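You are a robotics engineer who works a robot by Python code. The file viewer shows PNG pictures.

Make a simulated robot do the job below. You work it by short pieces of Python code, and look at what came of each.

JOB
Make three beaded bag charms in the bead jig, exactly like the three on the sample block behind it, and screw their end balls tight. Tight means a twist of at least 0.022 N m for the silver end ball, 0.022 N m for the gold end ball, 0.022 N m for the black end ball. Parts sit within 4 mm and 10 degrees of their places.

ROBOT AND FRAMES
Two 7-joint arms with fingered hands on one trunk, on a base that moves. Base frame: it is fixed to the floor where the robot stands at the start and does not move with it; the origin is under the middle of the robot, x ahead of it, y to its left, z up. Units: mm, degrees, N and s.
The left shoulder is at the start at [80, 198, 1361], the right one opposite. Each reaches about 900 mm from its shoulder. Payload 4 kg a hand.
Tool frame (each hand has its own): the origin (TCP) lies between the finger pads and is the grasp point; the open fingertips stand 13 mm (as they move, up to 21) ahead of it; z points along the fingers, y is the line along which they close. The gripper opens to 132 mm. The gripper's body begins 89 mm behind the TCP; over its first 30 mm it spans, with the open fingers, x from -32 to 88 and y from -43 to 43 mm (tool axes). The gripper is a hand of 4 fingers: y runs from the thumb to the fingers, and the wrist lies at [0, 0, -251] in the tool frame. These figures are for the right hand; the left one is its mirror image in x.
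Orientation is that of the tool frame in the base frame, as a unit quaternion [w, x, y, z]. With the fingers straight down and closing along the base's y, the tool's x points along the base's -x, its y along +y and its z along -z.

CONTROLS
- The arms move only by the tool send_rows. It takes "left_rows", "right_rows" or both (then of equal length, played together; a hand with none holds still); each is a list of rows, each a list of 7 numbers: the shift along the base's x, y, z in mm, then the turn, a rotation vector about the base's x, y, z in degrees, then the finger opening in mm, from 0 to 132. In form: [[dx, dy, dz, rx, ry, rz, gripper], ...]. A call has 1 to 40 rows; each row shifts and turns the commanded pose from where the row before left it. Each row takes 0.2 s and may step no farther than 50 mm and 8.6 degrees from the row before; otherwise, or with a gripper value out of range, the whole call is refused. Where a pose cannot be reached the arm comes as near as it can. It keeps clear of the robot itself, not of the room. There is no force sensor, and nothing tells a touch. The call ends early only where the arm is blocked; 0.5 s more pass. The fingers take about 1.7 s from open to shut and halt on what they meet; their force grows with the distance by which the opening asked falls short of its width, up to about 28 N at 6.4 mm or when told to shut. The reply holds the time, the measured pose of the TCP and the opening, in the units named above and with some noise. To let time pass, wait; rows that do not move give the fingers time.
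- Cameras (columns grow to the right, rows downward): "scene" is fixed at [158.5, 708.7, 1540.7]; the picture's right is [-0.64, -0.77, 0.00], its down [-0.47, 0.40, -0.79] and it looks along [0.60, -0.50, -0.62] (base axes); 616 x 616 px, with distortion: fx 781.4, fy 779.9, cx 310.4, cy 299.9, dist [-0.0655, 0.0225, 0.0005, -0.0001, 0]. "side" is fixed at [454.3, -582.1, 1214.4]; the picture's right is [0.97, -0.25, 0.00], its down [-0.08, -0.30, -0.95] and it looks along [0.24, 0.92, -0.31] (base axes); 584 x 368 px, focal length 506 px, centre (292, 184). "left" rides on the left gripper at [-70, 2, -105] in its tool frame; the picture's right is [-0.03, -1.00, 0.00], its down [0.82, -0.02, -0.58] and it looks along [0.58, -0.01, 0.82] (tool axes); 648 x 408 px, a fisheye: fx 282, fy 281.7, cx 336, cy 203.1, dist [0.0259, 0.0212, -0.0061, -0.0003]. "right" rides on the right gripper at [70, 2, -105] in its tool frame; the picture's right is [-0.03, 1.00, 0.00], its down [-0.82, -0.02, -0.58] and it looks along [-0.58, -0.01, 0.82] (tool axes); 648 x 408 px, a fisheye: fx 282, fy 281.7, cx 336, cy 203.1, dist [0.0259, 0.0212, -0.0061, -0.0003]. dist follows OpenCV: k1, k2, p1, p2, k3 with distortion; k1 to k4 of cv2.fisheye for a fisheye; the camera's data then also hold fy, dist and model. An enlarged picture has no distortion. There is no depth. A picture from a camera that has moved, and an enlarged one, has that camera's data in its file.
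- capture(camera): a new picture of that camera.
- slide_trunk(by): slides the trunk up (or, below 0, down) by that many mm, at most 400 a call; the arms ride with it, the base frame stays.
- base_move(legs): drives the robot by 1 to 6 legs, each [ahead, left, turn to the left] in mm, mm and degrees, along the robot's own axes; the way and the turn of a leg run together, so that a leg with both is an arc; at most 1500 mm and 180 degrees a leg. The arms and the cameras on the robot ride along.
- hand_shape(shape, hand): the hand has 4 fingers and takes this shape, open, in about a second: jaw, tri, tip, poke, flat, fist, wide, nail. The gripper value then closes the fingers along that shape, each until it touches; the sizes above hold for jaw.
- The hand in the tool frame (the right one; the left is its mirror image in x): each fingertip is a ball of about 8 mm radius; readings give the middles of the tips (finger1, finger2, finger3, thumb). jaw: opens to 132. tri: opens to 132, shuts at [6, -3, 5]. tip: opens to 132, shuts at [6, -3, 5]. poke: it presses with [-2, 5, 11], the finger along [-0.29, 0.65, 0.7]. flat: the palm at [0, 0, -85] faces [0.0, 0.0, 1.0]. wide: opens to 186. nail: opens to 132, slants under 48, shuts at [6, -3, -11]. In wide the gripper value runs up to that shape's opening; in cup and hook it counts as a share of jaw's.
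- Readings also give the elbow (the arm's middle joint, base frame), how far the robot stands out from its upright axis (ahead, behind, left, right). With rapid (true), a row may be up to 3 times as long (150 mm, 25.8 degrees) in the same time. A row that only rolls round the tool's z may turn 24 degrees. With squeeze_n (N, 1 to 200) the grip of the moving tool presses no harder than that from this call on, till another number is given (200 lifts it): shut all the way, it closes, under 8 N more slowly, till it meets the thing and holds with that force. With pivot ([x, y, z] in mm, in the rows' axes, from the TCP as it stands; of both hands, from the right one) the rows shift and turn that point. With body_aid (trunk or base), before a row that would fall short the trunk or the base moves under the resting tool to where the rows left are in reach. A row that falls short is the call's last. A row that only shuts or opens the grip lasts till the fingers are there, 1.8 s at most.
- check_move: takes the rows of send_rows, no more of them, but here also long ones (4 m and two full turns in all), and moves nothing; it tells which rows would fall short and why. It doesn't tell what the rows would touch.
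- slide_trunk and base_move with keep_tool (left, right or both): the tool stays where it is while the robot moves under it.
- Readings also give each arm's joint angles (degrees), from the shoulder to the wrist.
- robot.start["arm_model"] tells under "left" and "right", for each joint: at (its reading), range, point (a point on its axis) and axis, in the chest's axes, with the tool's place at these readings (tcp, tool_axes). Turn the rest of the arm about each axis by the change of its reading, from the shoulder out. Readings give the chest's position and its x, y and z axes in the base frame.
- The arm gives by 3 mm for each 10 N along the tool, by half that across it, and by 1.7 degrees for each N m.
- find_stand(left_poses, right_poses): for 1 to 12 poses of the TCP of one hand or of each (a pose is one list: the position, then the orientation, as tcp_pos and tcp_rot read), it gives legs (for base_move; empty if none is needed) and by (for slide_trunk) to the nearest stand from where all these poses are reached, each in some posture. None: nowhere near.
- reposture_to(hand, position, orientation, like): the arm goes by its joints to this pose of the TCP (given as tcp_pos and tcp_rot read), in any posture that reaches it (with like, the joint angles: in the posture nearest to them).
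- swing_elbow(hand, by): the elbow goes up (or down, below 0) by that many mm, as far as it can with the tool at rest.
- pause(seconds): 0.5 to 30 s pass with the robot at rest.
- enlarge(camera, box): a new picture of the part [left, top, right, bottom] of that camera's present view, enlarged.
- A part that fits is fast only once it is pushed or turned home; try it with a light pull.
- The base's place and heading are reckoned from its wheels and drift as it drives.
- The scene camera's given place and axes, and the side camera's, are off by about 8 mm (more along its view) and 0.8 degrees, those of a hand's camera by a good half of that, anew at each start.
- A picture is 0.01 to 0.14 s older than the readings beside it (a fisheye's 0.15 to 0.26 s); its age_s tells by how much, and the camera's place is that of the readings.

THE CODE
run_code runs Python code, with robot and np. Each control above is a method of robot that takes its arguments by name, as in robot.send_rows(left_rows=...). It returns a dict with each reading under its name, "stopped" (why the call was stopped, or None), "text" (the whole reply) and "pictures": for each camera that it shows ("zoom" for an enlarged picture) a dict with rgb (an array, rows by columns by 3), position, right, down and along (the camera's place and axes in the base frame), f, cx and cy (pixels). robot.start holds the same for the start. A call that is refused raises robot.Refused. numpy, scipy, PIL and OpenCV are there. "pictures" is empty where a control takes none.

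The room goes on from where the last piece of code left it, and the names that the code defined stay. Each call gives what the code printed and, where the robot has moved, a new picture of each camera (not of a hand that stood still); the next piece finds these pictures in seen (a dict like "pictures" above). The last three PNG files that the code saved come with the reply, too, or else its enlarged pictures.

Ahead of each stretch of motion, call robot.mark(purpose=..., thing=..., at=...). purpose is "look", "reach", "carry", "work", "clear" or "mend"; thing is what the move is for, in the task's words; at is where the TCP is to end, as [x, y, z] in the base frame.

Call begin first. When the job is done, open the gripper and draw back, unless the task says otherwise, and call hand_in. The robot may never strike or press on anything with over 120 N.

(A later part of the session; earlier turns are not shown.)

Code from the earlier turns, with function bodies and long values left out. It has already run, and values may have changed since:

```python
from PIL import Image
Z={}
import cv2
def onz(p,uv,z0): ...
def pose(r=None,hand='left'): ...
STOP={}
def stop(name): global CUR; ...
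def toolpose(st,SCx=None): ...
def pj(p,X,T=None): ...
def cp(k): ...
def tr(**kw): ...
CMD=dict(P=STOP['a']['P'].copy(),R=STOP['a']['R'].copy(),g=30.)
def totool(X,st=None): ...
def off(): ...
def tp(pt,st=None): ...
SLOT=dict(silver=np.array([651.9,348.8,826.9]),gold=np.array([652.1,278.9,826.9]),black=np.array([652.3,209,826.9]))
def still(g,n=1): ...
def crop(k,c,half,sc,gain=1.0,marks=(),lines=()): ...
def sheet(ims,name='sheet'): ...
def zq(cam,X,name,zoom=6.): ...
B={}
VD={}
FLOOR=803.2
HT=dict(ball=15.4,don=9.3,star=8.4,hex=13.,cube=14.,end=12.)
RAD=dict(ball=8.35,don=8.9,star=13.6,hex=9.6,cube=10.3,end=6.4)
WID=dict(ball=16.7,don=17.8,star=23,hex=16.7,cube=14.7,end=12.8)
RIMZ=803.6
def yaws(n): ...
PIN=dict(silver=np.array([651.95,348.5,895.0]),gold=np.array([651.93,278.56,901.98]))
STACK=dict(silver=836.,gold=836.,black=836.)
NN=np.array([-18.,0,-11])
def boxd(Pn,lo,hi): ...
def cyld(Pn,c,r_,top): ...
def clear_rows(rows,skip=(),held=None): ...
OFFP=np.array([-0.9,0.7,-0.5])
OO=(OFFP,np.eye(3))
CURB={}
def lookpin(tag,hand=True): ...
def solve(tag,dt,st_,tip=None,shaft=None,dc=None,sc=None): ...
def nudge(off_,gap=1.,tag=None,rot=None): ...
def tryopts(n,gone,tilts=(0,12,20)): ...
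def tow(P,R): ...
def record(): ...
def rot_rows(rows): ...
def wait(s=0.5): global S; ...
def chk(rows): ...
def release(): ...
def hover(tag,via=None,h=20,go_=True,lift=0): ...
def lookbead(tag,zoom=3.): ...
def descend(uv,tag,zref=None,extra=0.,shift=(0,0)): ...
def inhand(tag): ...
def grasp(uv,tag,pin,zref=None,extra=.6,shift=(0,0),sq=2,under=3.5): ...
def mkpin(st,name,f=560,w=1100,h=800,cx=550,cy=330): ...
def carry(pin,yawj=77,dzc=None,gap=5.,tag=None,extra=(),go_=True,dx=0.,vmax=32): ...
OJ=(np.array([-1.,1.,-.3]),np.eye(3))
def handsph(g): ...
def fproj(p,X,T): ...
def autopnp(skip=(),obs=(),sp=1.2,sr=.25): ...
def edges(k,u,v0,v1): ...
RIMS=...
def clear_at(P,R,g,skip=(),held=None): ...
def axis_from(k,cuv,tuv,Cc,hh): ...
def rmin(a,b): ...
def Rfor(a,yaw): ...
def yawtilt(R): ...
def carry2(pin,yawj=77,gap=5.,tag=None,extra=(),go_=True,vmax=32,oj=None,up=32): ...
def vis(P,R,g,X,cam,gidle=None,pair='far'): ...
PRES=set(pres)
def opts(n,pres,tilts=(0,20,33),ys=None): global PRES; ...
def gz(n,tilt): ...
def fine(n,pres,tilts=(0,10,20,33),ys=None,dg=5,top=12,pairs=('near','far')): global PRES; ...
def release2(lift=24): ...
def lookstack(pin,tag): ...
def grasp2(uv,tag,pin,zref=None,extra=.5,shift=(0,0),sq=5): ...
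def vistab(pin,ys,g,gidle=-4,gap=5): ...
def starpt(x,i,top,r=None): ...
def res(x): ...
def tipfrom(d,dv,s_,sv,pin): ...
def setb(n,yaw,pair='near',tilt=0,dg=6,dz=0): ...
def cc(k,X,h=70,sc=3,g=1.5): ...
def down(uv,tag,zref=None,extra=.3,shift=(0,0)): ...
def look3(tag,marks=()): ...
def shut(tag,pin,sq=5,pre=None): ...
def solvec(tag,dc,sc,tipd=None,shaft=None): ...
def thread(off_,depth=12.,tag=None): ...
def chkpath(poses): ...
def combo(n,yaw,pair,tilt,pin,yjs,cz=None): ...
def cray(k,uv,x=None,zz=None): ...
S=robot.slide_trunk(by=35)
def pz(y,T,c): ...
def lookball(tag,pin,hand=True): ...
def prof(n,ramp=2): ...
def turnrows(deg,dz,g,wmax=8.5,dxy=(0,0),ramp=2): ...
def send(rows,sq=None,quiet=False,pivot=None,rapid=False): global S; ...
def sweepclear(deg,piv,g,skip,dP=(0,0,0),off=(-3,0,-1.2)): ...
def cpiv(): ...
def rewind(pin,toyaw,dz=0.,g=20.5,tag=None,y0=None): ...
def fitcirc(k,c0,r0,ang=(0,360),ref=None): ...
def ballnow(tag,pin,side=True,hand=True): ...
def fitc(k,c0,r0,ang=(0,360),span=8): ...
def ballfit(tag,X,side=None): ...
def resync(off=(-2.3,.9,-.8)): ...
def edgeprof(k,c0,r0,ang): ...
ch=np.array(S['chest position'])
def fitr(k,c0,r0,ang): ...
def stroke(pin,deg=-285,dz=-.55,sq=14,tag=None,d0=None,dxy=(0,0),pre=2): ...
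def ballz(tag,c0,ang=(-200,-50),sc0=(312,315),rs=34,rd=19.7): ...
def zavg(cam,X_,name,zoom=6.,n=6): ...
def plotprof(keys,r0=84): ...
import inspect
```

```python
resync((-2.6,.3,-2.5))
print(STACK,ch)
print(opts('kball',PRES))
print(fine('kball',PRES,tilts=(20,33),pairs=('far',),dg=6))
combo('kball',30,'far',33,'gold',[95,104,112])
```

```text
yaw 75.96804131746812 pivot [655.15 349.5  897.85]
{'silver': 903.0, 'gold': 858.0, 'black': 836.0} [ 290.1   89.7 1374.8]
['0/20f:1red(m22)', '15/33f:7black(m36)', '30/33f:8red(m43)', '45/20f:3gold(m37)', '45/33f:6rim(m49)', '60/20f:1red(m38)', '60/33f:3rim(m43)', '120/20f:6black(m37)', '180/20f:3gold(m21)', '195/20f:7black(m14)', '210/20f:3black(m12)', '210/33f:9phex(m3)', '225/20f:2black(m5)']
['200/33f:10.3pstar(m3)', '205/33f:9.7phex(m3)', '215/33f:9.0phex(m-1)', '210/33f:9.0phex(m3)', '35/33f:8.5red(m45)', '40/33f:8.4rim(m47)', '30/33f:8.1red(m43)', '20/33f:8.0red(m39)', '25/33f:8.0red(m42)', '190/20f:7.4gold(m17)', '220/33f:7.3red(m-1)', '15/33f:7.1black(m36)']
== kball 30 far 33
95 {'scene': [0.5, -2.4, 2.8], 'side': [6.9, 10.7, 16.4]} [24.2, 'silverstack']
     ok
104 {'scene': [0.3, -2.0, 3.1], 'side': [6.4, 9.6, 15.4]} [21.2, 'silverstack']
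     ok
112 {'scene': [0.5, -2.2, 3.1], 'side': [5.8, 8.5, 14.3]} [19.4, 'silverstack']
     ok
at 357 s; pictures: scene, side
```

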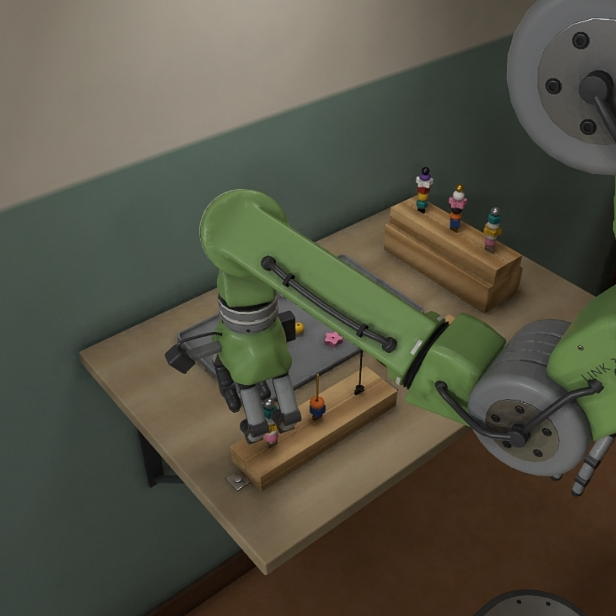

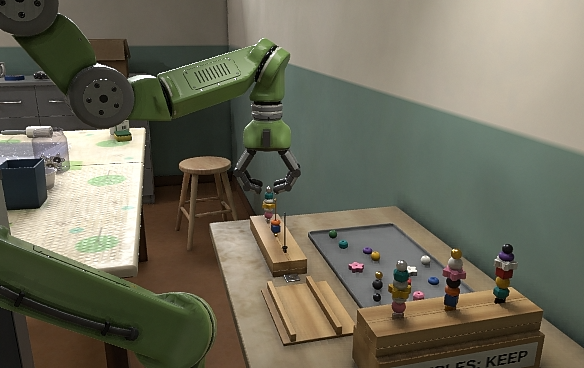

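```python
a=robot.enlarge(camera='side',box=[380,230,530,325])['pictures']['zoom']['rgb']
b=robot.enlarge(camera='side',box=[310,215,470,315])['pictures']['zoom']['rgb']
Image.fromarray(np.vstack([cv2.resize(a,(1168,736),interpolation=cv2.INTER_CUBIC),cv2.resize(b,(1168,736),interpolation=cv2.INTER_CUBIC)])).save('sheet.png')
```

```text
at 357 s; pictures: sheet.png
```

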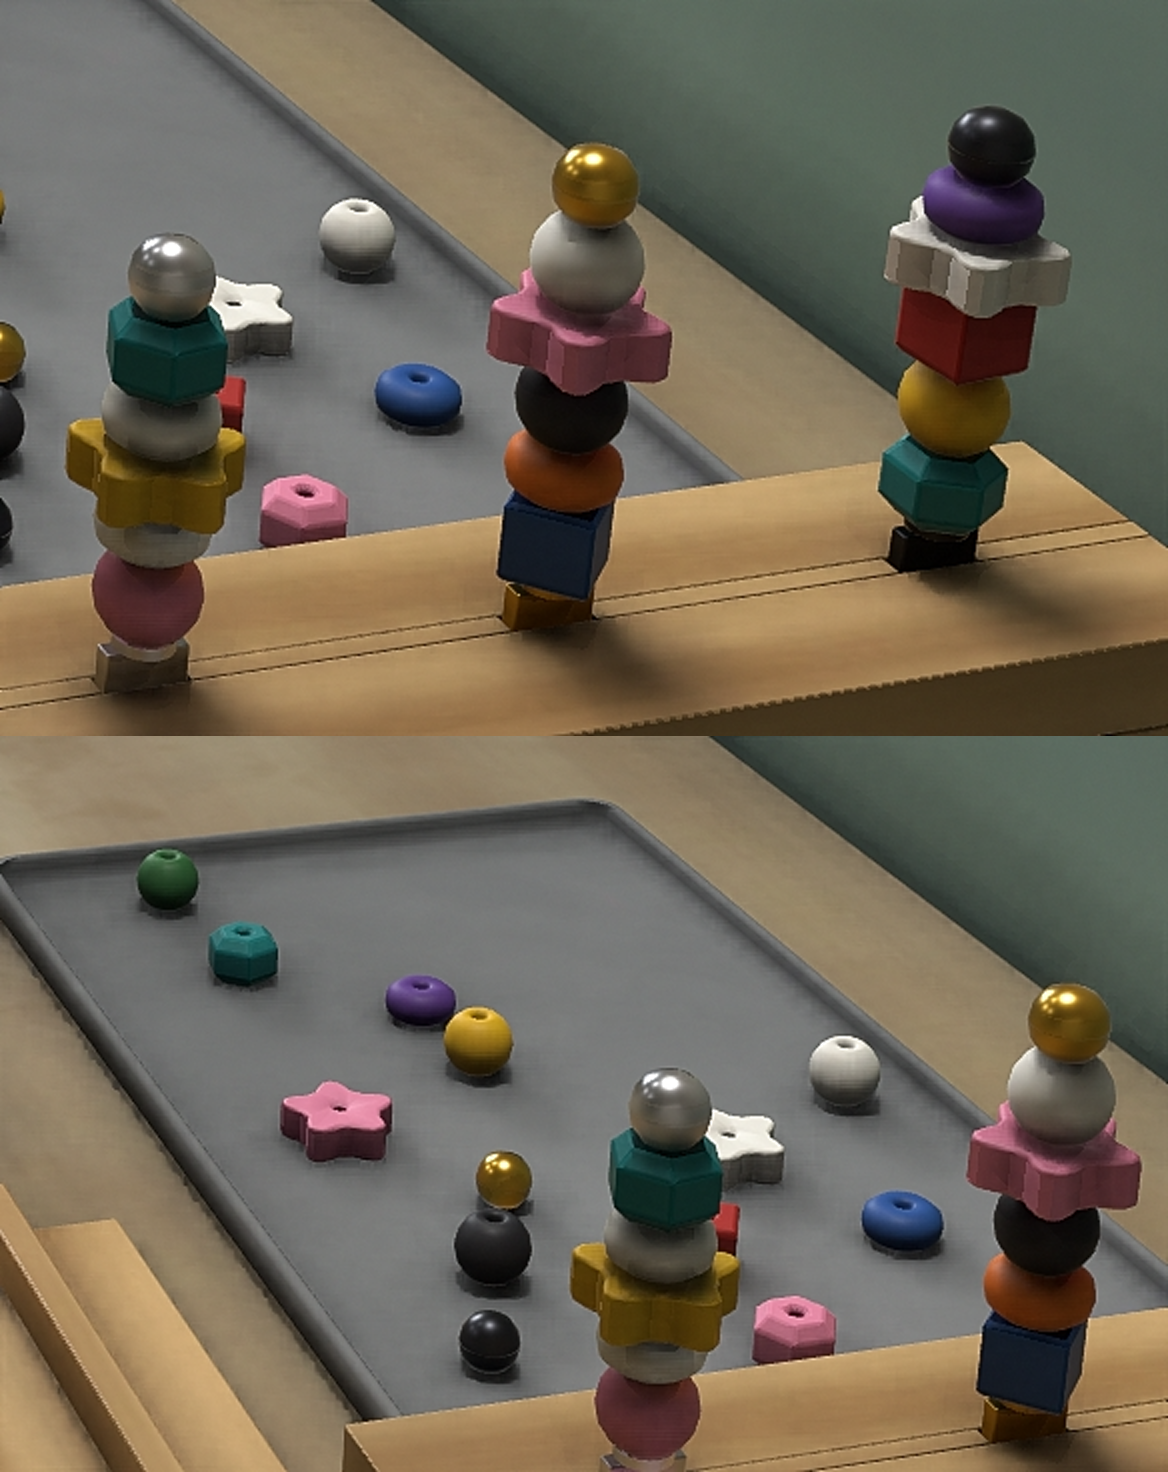

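```python
setb('kball',30,'far',33)
rows=hover('kb',h=15,go_=False,lift=28)
P_,R_=CMD['P'].copy(),CMD['R'].copy()
for r_ in rows[:6]: print(np.round(r_,1))
print(clear_rows(rows[:],skip=('silverstack','silverpin')))
```

```text
rows 16 clear (-4.7, 'silverstack', 0)
[ 0.   0.   6.3  0.   0.   0.  22. ]
[ 2.2 -3.8 15.4  0.   0.   0.  22. ]
[ 11.6 -20.    6.2   2.4  -1.1  -3.7  22.1]
[ 16.8 -28.9  -0.1   2.9  -1.3  -4.4  22.3]
[ 16.8 -28.9  -0.1   2.9  -1.3  -4.4  22.4]
[ 16.8 -28.9  -0.1   2.9  -1.3  -4.4  22.6]
(9.7, 'kball', 13)
at 357 s; pictures: none, as the robot has not moved
```

```python
hover('kb',h=15,lift=32)
autopnp(skip=('kball',))
```

```text
rows 16 clear (-4.7, 'silverstack', 0)
p147 n 16 t 360.6 None P [788.65  94.46 826.62] P-cmd [-5.22  0.76 -2.96] dR [0.1  0.65 0.09] q [-41.  -4.  33.  60. 120.  94. -44.] tips y [19.4, 18.6, -19.5, -19.0]
lkb crop origin 192 210 scale 3
predicted top hole [317.03 305.34]
pnp ['bdon', 'yball', 'teal2', 'purple'] corr [ 2.73 -1.73 -0.61 -0.07  0.05  0.11] res [-0.4 -0.4  1.5  0.3 -0.5  0.   0.2  0.1] P-cmd [-2.49 -0.98 -3.57]
at 361 s; pictures: scene, left, side, sheet.png
```

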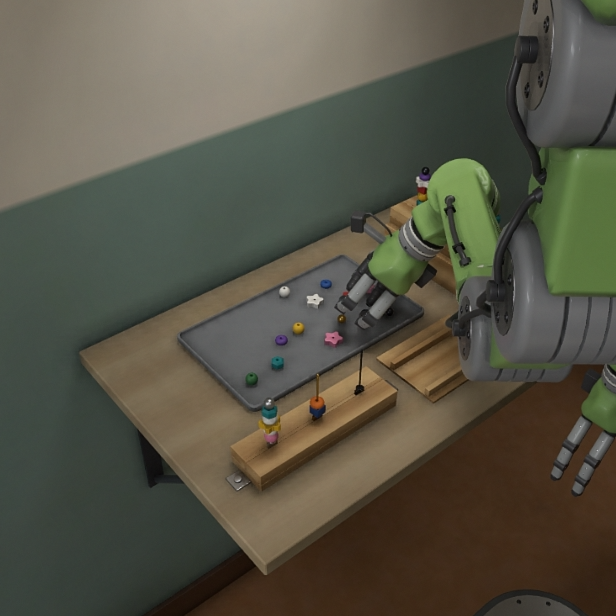

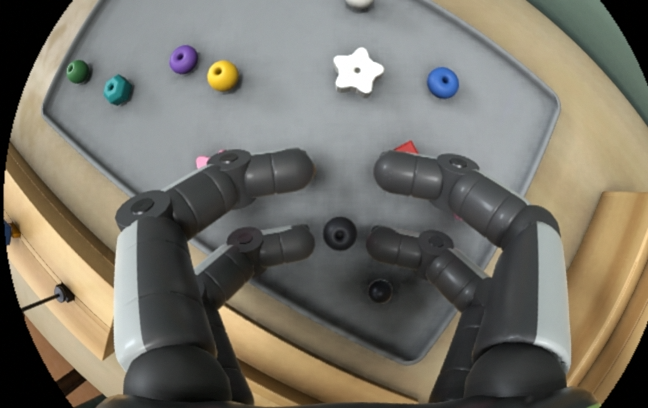

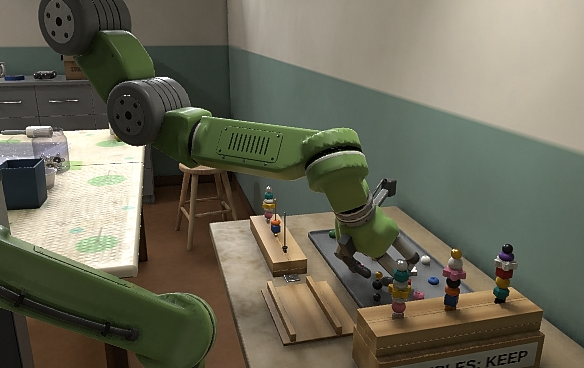

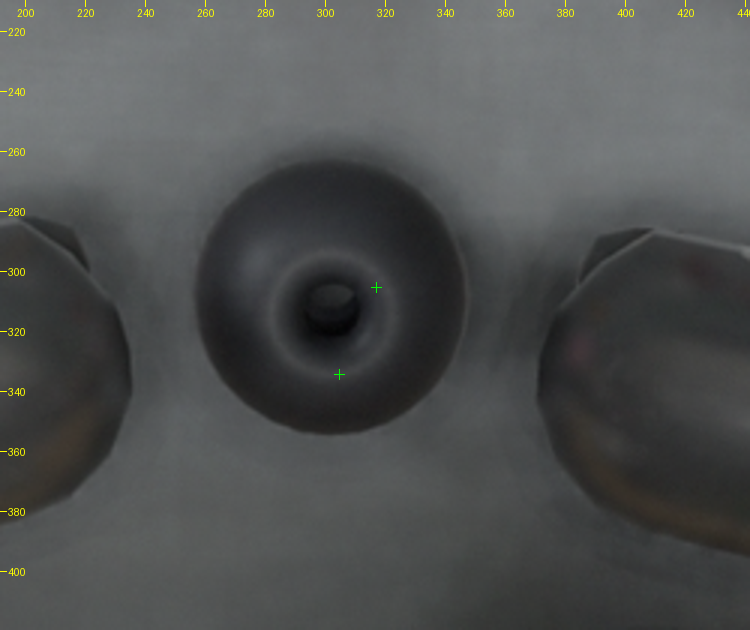

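```python
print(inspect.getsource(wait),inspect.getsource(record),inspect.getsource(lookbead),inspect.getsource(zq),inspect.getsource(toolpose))
r=robot.capture(camera='left');print([k for k in r]);print(r.get('left_tcp_pos'),S.get('left_tcp_pos'))
```

```text
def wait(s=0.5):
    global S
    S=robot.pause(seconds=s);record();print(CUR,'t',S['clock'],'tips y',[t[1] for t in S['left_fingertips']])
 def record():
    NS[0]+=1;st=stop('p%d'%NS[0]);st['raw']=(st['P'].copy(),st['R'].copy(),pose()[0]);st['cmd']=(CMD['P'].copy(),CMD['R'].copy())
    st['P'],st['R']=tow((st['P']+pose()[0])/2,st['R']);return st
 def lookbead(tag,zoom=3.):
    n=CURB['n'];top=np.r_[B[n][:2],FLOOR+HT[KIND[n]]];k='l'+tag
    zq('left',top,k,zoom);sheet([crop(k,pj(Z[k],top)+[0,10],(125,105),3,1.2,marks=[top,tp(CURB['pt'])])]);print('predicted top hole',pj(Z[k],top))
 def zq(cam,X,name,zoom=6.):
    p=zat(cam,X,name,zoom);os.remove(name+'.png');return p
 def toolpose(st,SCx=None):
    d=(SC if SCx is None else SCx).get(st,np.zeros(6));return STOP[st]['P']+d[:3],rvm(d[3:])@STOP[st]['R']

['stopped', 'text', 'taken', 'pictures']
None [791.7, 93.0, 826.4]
at 361 s; pictures: none, as the robot has not moved
```

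```python
print(r['text'][:600]);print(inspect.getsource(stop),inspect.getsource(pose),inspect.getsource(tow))
print(r['pictures']['left']['position'],STOP[CUR]['full']['position'])
print(tp(CURB['pt']),CURB['X'])
zq('side',tp(CURB['pt']),'dkb',6);zq('scene',tp(CURB['pt']),'skb',6)
P,R=toolpose(CUR);tips=[P+R@np.array(t) for t in S['left_fingertips']]
sheet([crop('dkb',pj(Z['dkb'],tp(CURB['pt'])),(150,110),2,1.5,marks=tips+[B['kball']]),crop('skb',pj(Z['skb'],tp(CURB['pt'])),(150,110),2,1.5,marks=tips+[B['kball']])])
```

```text
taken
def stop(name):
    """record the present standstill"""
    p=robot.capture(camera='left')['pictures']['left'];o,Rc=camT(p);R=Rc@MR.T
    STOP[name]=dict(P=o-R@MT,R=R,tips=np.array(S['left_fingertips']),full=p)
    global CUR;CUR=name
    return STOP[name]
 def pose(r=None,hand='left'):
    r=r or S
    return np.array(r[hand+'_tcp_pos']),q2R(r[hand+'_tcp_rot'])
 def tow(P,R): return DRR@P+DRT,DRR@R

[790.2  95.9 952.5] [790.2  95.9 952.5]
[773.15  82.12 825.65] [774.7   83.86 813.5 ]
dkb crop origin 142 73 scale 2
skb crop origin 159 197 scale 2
at 361 s; pictures: sheet.png
```

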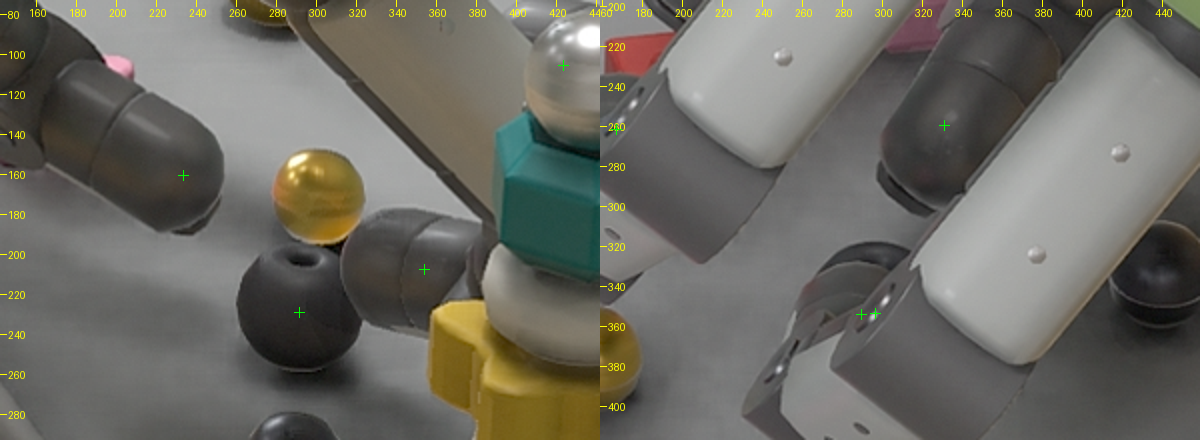

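```python
down((303,314),'kb',extra=.8)
```

```text
seen at [774.96  83.45 818.6 ] shift [ 0.25 -0.41]
move [  1.81   1.33 -12.95]
p148 n 6 t 362.2 None P [792.57  95.67 814.27] P-cmd [-3.11  0.64 -2.36] dR [0.15 0.54 0.19] q [-41.  -2.  31.  58. 121.  92. -42.] tips y [19.4, 18.6, -19.5, -19.0]
pnp ['bdon', 'yball', 'teal2', 'purple'] corr [ 0.88 -1.33 -1.12 -0.03  0.1   0.06] res [-0.5 -0.3  1.5  0.5 -0.5 -0.1  0.2 -0. ] P-cmd [-2.23 -0.7  -3.47]
pinch at [775.23  83.71 812.76] want [774.7   83.86 813.5 ]
lkba crop origin 211 204 scale 2
skba crop origin 218 212 scale 2
dkba crop origin 224 121 scale 3
at 363 s; pictures: scene, left, side, sheet.png
```

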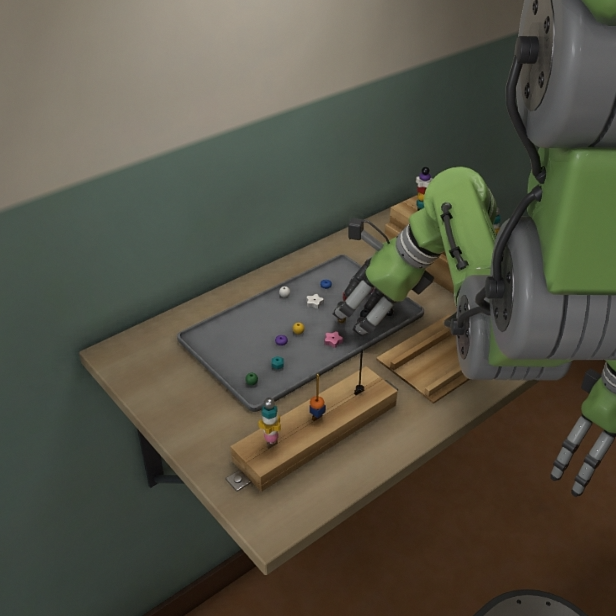

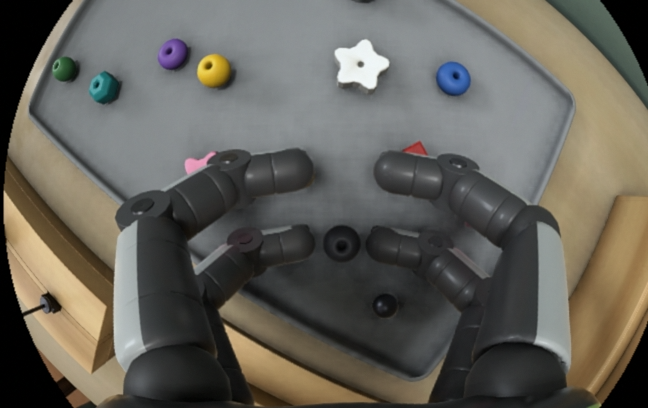

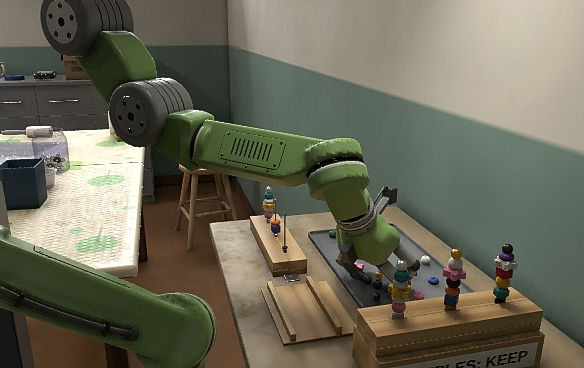

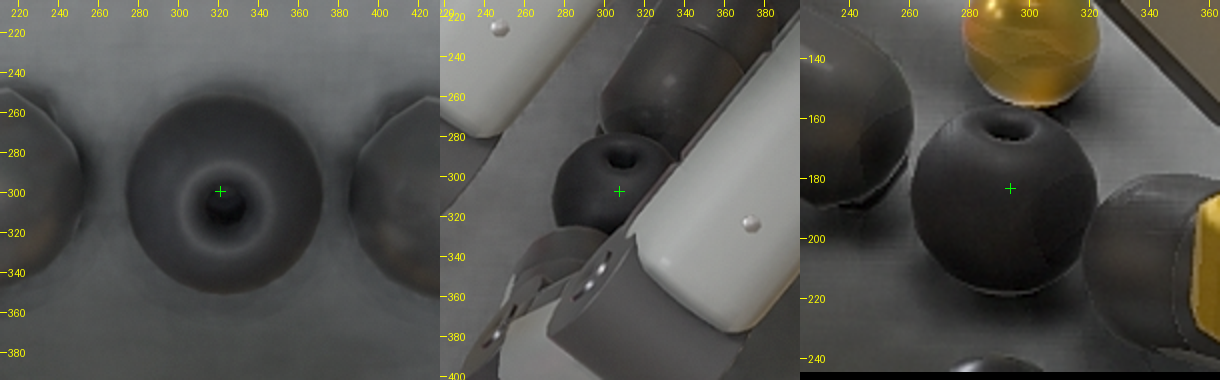

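```python
shut('kb','gold',sq=5,pre=still(0,2))
```

```text
p150 n 6 t 369.4 None P [792.41  95.62 825.82] P-cmd [-3.27  0.59 -2.81] dR [0.11 0.5  0.14] q [-41.  -4.  32.  60. 121.  94. -44.] tips y [5.5, 14.5, -13.7, -7.7]
lkbb crop origin 211 204 scale 2
skbb crop origin 219 213 scale 2
dkbb crop origin 221 122 scale 3
[[-18.4, 5.5, -11.8], [17.9, 14.5, -11.0], [18.6, -13.7, -10.9], [-18.4, -7.7, -10.6]]
at 369 s; pictures: scene, left, side, sheet.png
```

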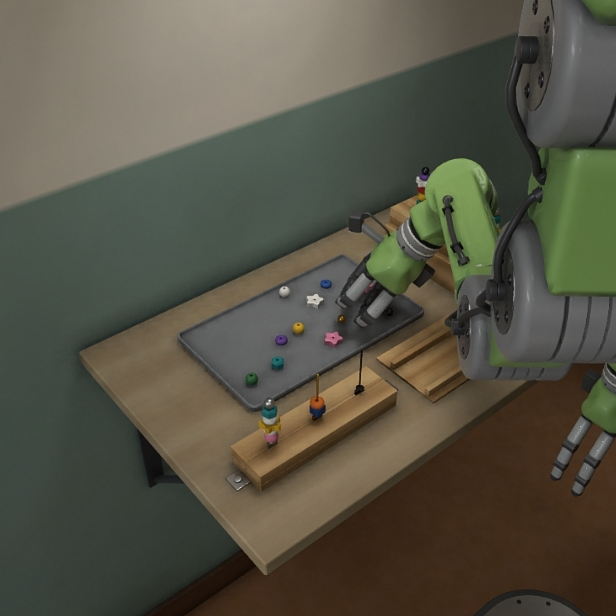

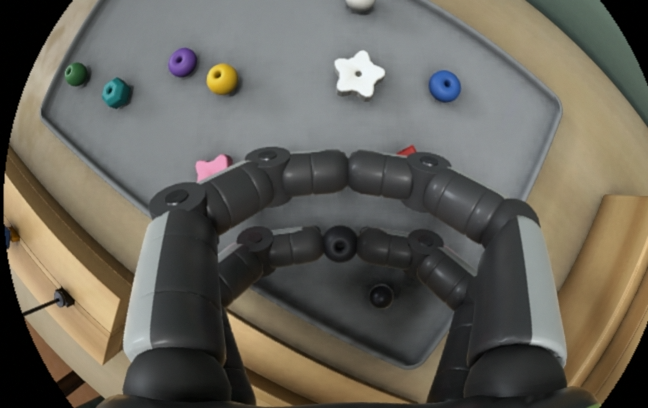

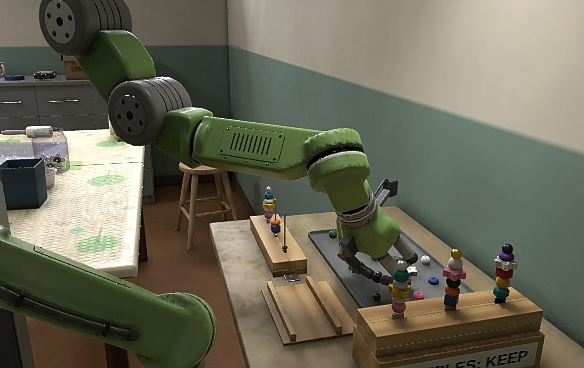

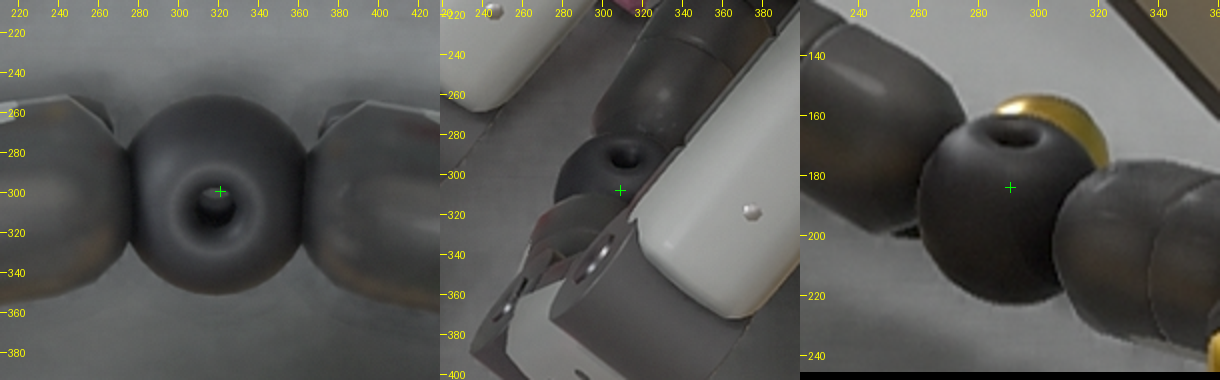

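```python
C,e=tr(dkbb=(292.3,191),lkbb=(318.5,301));print(C,e,totool(C))
top,e=tr(dkbb=(292.5,166),lkbb=(318.5,309),skbb=(312,291));print(top,e,totool(top),top-C)
CURB['c']=totool(C)
OFFP=np.array([-2.5,0.,-2.6]);OO=(OFFP,np.eye(3))
carry2('gold',104,gap=5,oj=(np.array([-3.6,0,-3.]),np.eye(3)),tag='kbj')
```

```text
[773.97  84.8  823.63] [0.6, 0.6] [19.19 -0.12 -9.68]
[773.79  84.95 830.89] [0.4, 0.4, 0.1] [ 15.34   0.15 -15.84] [-0.18  0.15  7.26]
rows 16 clear (23.1, 'black', 0)
p151 n 16 t 372.7 None P [648.11 299.81 915.38] P-cmd [-2.14  0.36 -4.4 ] dR [-0.28  0.05 -0.16] q [-21. -32.  64.  68.  82. 158. -44.] tips y [5.5, 13.8, -13.7, -7.7]
dkbj crop origin 254 136 scale 5
skbj crop origin 243 223 scale 3
lkbj crop origin 230 161 scale 2
pred top: side [295.56 150.18] scene [304.53 261.18]  tip: side [291.71 209.17] scene [309.38 335.01]
at 373 s; pictures: scene, left, side, sheet.png
```

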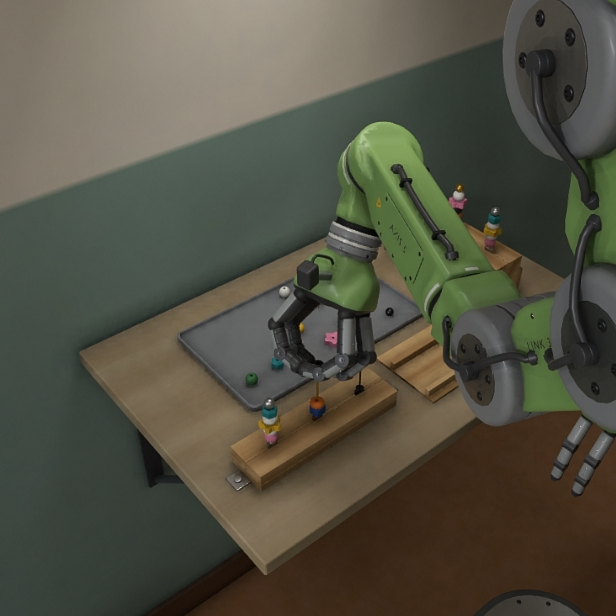

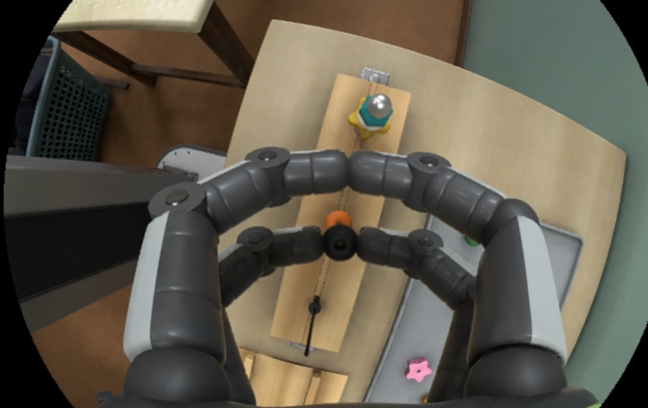

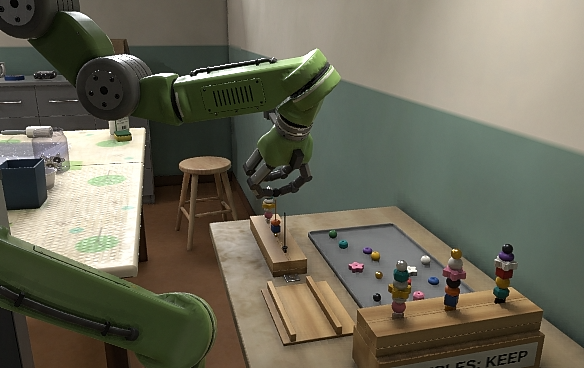

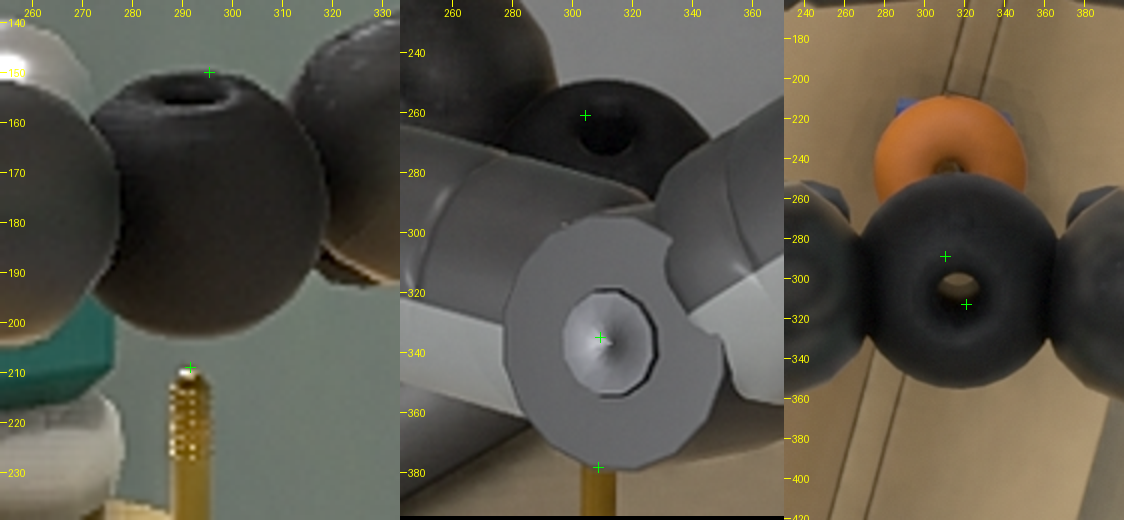

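```python
o=solve('kbj',(292.3,153.6),(311.8,265),(291.5,209.3),(308.7,390))
# hand camera cross-check
P,R=toolpose(CUR)
print('top by hand cam',onz(cp('lkbj'),(316.5,309),CURB['bot'][2]+15.4),'orange hole',onz(cp('lkbj'),(313,246),858))
print(CURB['bot'],PIN['gold'],SLOT['gold'])
```

```text
tip [651.81 278.58 901.94] bottom-tip [ 0.3  -0.4   2.98] tilt deg [0. 0.] err [0.0, 0.0]
top by hand cam [652.59 279.29 920.32] orange hole [652.23 280.75 858.  ]
[652.12 278.18 904.92] [651.81 278.58 901.94] [652.15 279.4  826.9 ]
at 373 s; pictures: none, as the robot has not moved
```

```python
thread(o,13,'kbt')
```

```text
p152 n 9 t 374.6 None P [646.25 300.15 902.03] P-cmd [-3.69  0.3  -1.77] dR [-0.34  0.14 -0.25] q [-21. -33.  65.  65.  90. 150. -35.] tips y [5.5, 13.8, -13.7, -7.7]
dkbt crop origin 251 154 scale 5
skbt crop origin 242 250 scale 3
lkbt crop origin 235 171 scale 2
pred top: side [289.57 188.26] scene [305.8 316.7]  tip: side [291.48 206.73] scene [307.38 334.94]
at 375 s; pictures: scene, left, side, sheet.png
```

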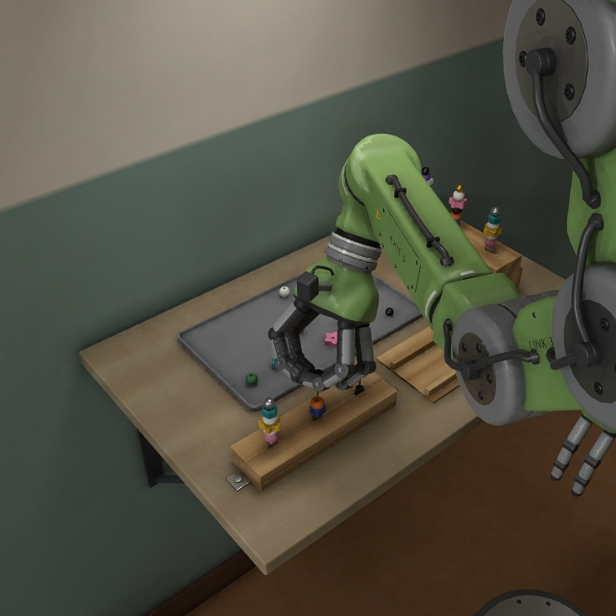

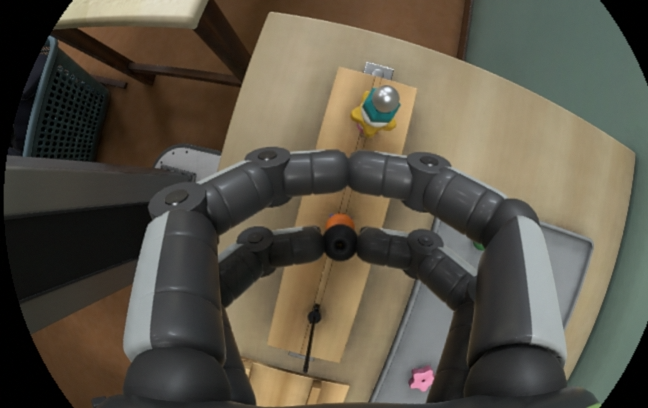

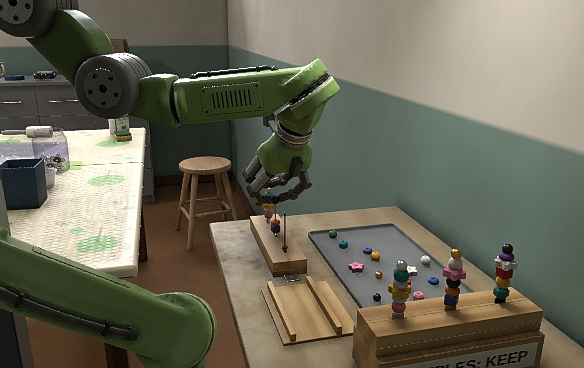

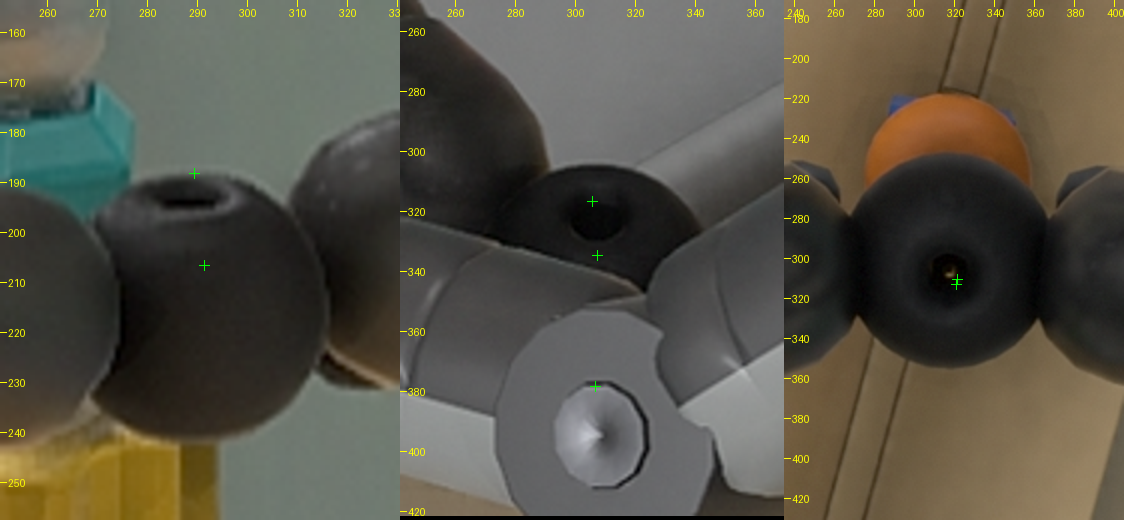

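```python
release2(24)
sheet(lookstack('gold','kb'))
print(yaws('pstar'))
print(fine('pstar',PRES,tilts=(0,10,15,20),dg=5,top=16))
```

```text
p153 n 5 t 376.7 None P [645.59 300.18 925.23] P-cmd [-4.35  0.32 -2.57] dR [-0.36  0.06 -0.12] q [-21. -37.  74.  61.  88. 152. -38.] tips y [19.3, 20.4, -19.9, -19.1]
dskb crop origin 232 60 scale 2
sskb crop origin 239 182 scale 2
[np.float64(25.411187846146035), np.float64(61.411187846146035), np.float64(97.41118784614603), np.float64(133.41118784614605), np.float64(169.41118784614605), np.float64(205.41118784614605), np.float64(241.41118784614605), np.float64(277.41118784614605), np.float64(313.41118784614605), np.float64(349.41118784614605)]
['169/20f:6.9rim(m32)', '-11/-20n:6.9rim(m32)', '169/15f:3.6rim(m32)', '-11/-15n:3.6rim(m32)', '169/-20n:3.0yball(m14)', '-11/20f:3.0yball(m14)', '61/-15n:2.1rim(m12)', '241/15f:2.1rim(m12)', '61/-20n:2.0rim(m6)', '241/20f:2.0rim(m6)', '133/-15n:1.6rim(m6)', '-47/15f:1.6rim(m6)', '133/-10n:1.5yball(m12)', '-47/10f:1.5yball(m12)', '133/-20n:1.4rim(m1)', '-47/20f:1.4rim(m1)']
at 377 s; pictures: scene, left, side, sheet.png
```

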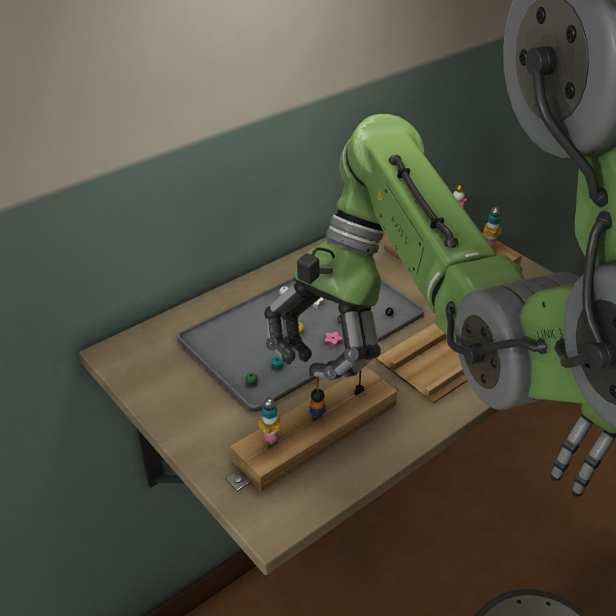

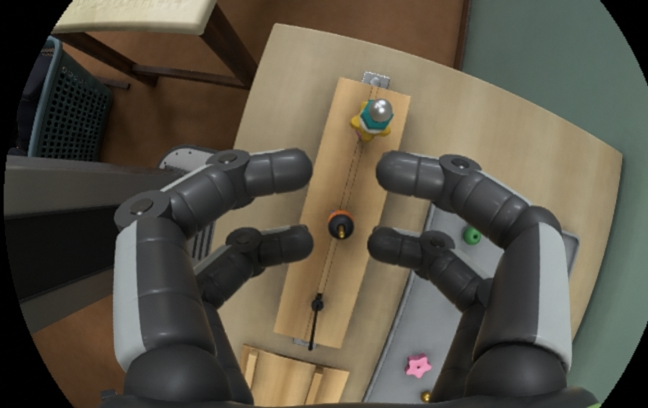

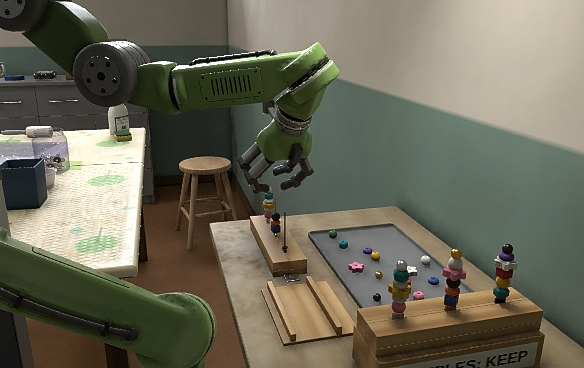

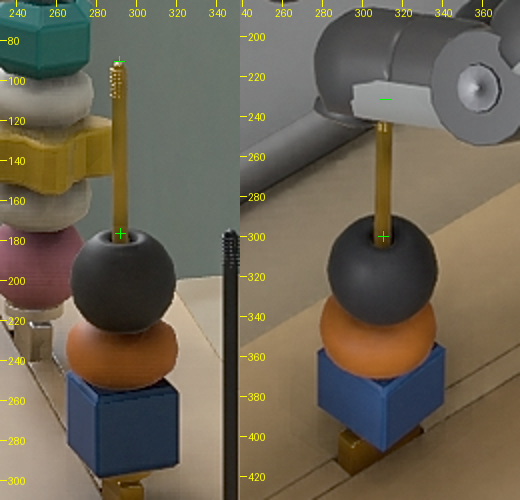

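```python
print(RIMS,RIMZ)
for rem in [set(),{'teal2','yball'},{'teal2','yball','red'},{'teal2','yball','red','wstar','purple'},{'teal2','yball','red','wstar','purple','black'}]:
    print(rem,'\n  ',fine('pstar',PRES-rem,tilts=(0,5,10),dg=4,top=8))
print('wstar',np.round(yaws('wstar')))
for rem in [{'teal2','yball','red'},{'teal2','yball','red','pstar','wball','gold'}]:
    print(rem,'\n  ',fine('wstar',PRES-rem,tilts=(0,),dg=4,top=8))
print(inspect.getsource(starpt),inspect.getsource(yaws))
```

```text
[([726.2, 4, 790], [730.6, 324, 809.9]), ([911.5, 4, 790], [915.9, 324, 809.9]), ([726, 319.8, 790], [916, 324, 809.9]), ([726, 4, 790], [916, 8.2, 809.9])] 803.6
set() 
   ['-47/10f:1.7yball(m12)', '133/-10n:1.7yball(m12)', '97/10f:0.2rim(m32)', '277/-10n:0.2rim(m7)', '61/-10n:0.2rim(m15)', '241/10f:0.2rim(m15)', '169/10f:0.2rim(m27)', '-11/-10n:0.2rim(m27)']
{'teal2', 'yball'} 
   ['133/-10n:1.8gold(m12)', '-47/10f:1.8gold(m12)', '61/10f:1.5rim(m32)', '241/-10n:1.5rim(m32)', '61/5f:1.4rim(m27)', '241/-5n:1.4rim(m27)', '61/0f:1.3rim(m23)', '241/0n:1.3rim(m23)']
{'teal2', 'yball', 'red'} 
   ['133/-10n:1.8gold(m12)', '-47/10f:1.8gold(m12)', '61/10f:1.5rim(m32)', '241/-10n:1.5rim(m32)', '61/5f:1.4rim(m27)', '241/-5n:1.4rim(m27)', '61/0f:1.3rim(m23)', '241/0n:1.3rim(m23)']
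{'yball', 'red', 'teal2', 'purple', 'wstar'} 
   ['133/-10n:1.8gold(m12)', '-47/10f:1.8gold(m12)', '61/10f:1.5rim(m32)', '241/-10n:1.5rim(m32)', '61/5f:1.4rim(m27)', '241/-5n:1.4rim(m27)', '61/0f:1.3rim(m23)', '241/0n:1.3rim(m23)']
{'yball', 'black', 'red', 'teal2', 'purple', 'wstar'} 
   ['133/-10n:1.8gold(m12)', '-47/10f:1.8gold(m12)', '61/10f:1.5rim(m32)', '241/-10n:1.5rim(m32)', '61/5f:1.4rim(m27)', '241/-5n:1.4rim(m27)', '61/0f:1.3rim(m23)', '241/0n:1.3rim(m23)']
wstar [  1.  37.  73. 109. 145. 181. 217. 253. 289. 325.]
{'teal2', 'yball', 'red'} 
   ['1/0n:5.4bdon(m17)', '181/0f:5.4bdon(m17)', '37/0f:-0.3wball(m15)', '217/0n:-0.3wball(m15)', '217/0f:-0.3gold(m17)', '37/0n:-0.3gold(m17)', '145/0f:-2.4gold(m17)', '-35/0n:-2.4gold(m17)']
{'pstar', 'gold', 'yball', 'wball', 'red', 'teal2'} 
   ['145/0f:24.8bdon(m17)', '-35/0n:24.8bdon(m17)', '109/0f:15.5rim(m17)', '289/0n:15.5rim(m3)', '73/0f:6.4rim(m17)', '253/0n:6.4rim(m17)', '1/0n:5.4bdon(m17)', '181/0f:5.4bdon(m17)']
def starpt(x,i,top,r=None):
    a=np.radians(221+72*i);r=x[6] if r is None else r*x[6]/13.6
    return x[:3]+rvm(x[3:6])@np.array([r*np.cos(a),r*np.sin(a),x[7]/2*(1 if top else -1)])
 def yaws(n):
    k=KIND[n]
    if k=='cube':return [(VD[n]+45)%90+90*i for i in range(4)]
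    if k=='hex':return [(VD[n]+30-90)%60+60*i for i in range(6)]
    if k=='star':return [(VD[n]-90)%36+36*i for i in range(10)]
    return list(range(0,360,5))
at 377 s; pictures: none, as the robot has not moved
```

```python
print(VD)
for t in (15,17,20): print(fine('pstar',PRES,tilts=(t,),ys=[169.4],dg=5,pairs=('far',)))
combo('pstar',169.4,'far',16,'gold',[100,110,120,130,145])
print(CMD['R'],yawtilt(CMD['R']))
```

```text
{'bcube': np.float64(-7.549977187266123), 'red': np.float64(12.87394315340722), 'ystar': np.float64(-19.15321597947842), 'wstar': np.float64(19.310913265218172), 'pstar': np.float64(7.411187846146038), 'teal2': np.float64(143.68833952149123), 'teal1': np.float64(149.01321715431538)}
['169/15f:3.6rim(m32)']
['169/17f:5.0rim(m29)']
['169/20f:6.9rim(m32)']
== pstar 169.4 far 16
100 {'scene': [2.2, -4.9, -5.6], 'side': [7.3, 11.3, 16.5]} [16.7, 'silverstack']
     ok
110 {'scene': [4.3, -4.4, -5.0], 'side': [5.7, 9.5, 14.8]} [12.7, 'silverstack']
     ok
120 {'scene': [4.9, -4.2, -6.2], 'side': [3.7, 7.4, 13.0]} [10.6, 'silverstack']
     ok
130 {'scene': [5.8, -3.0, -7.5], 'side': [1.5, 5.2, 11.3]} [9.0, 'silverstack']
     ok
145 {'scene': [6.4, -2.4, -5.2], 'side': [-2.0, 2.3, 9.1]} [8.8, 'silverstack']
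     ok
[[ 0.2  -0.97 -0.14]
 [-0.82 -0.24  0.52]
 [-0.54  0.01 -0.84]] (np.float64(103.7333975741743), np.float64(32.50851450215471))
at 377 s; pictures: scene, side
```

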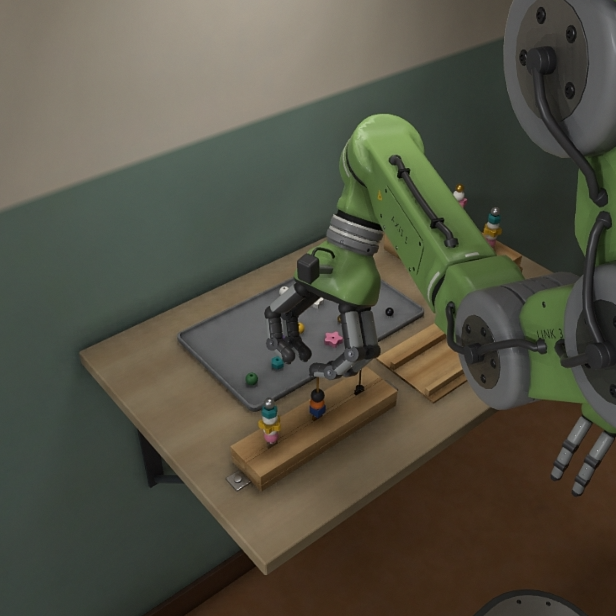

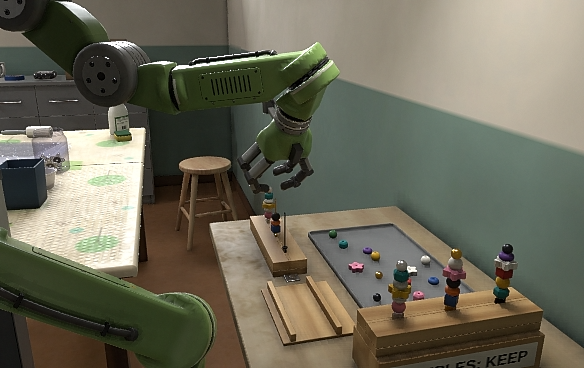

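```python
n='pstar';c=np.r_[B[n][:2],FLOOR+8.5]
pts=[c]+[c+13.6*np.array([np.cos(np.radians(VD[n]+72*i)),np.sin(np.radians(VD[n]+72*i)),0]) for i in range(5)]
zq('side',c,'dps');zq('scene',c,'sps');zq('left',c,'lps',5)
sheet([crop('dps',pj(Z['dps'],c),(70,60),3,1.2,marks=pts),crop('sps',pj(Z['sps'],c),(80,80),3,1.2,marks=pts),crop('lps',pj(Z['lps'],c),(80,80),3,1.2,marks=pts)])
```

```text
dps crop origin 222 124 scale 3
sps crop origin 228 227 scale 3
lps crop origin 205 293 scale 3
at 377 s; pictures: sheet.png
```

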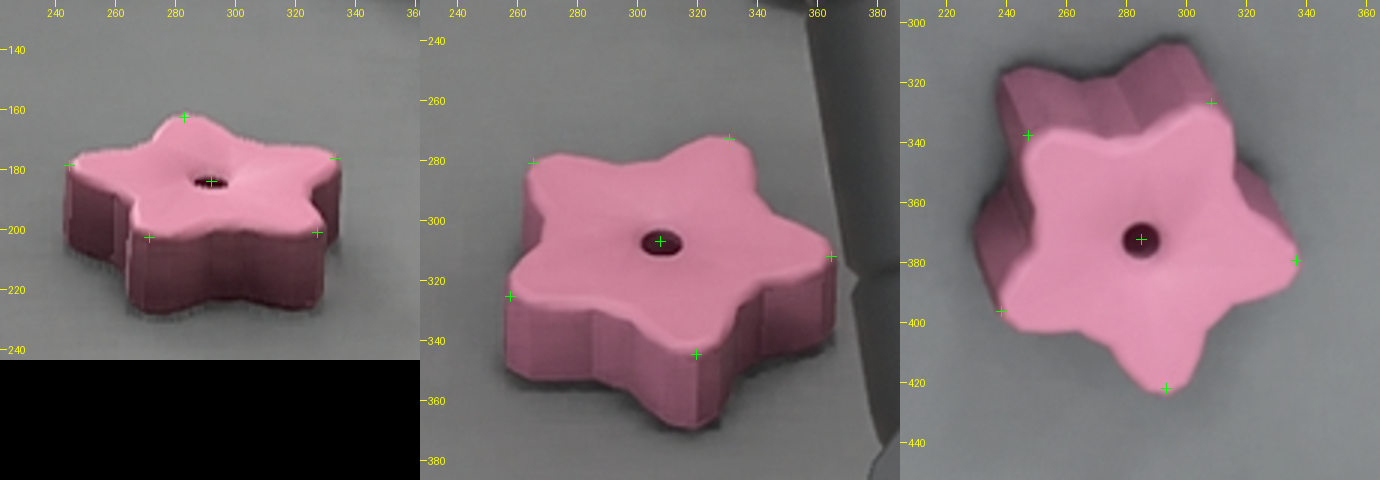

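```python
setb('pstar',169.4,'far',16,dg=6)
CURB['X'][:2]+=[.29,1.57]
print(CURB['X'])
hover('ps',h=15)
autopnp(skip=('pstar',))
print(tp(CURB['pt']),tp(NN))
```

```text
[766.83 155.58 812.27]
rows 14 clear (9.4, 'pstar', 11)
p154 n 14 t 379.7 None P [746.84 159.28 820.68] P-cmd [-2.5  -0.04 -3.57] dR [-0.42 -0.04 -0.22] q [-18.   9.  33.  46. 135. 130.  50.] tips y [21.3, 21.8, -22.2, -22.2]
lps crop origin 197 216 scale 3
predicted top hole [322.02 310.53]
pnp ['bdon', 'yball', 'green'] corr [-0.42  0.05 -0.34 -0.17  0.01  0.28] res [ 0.2  0.2 -0.  -0.1 -0.3 -0.2] P-cmd [-2.92  0.01 -3.92]
[766.41 155.67 826.  ] [732.38 162.1  835.84]
at 380 s; pictures: scene, left, side, sheet.png
```

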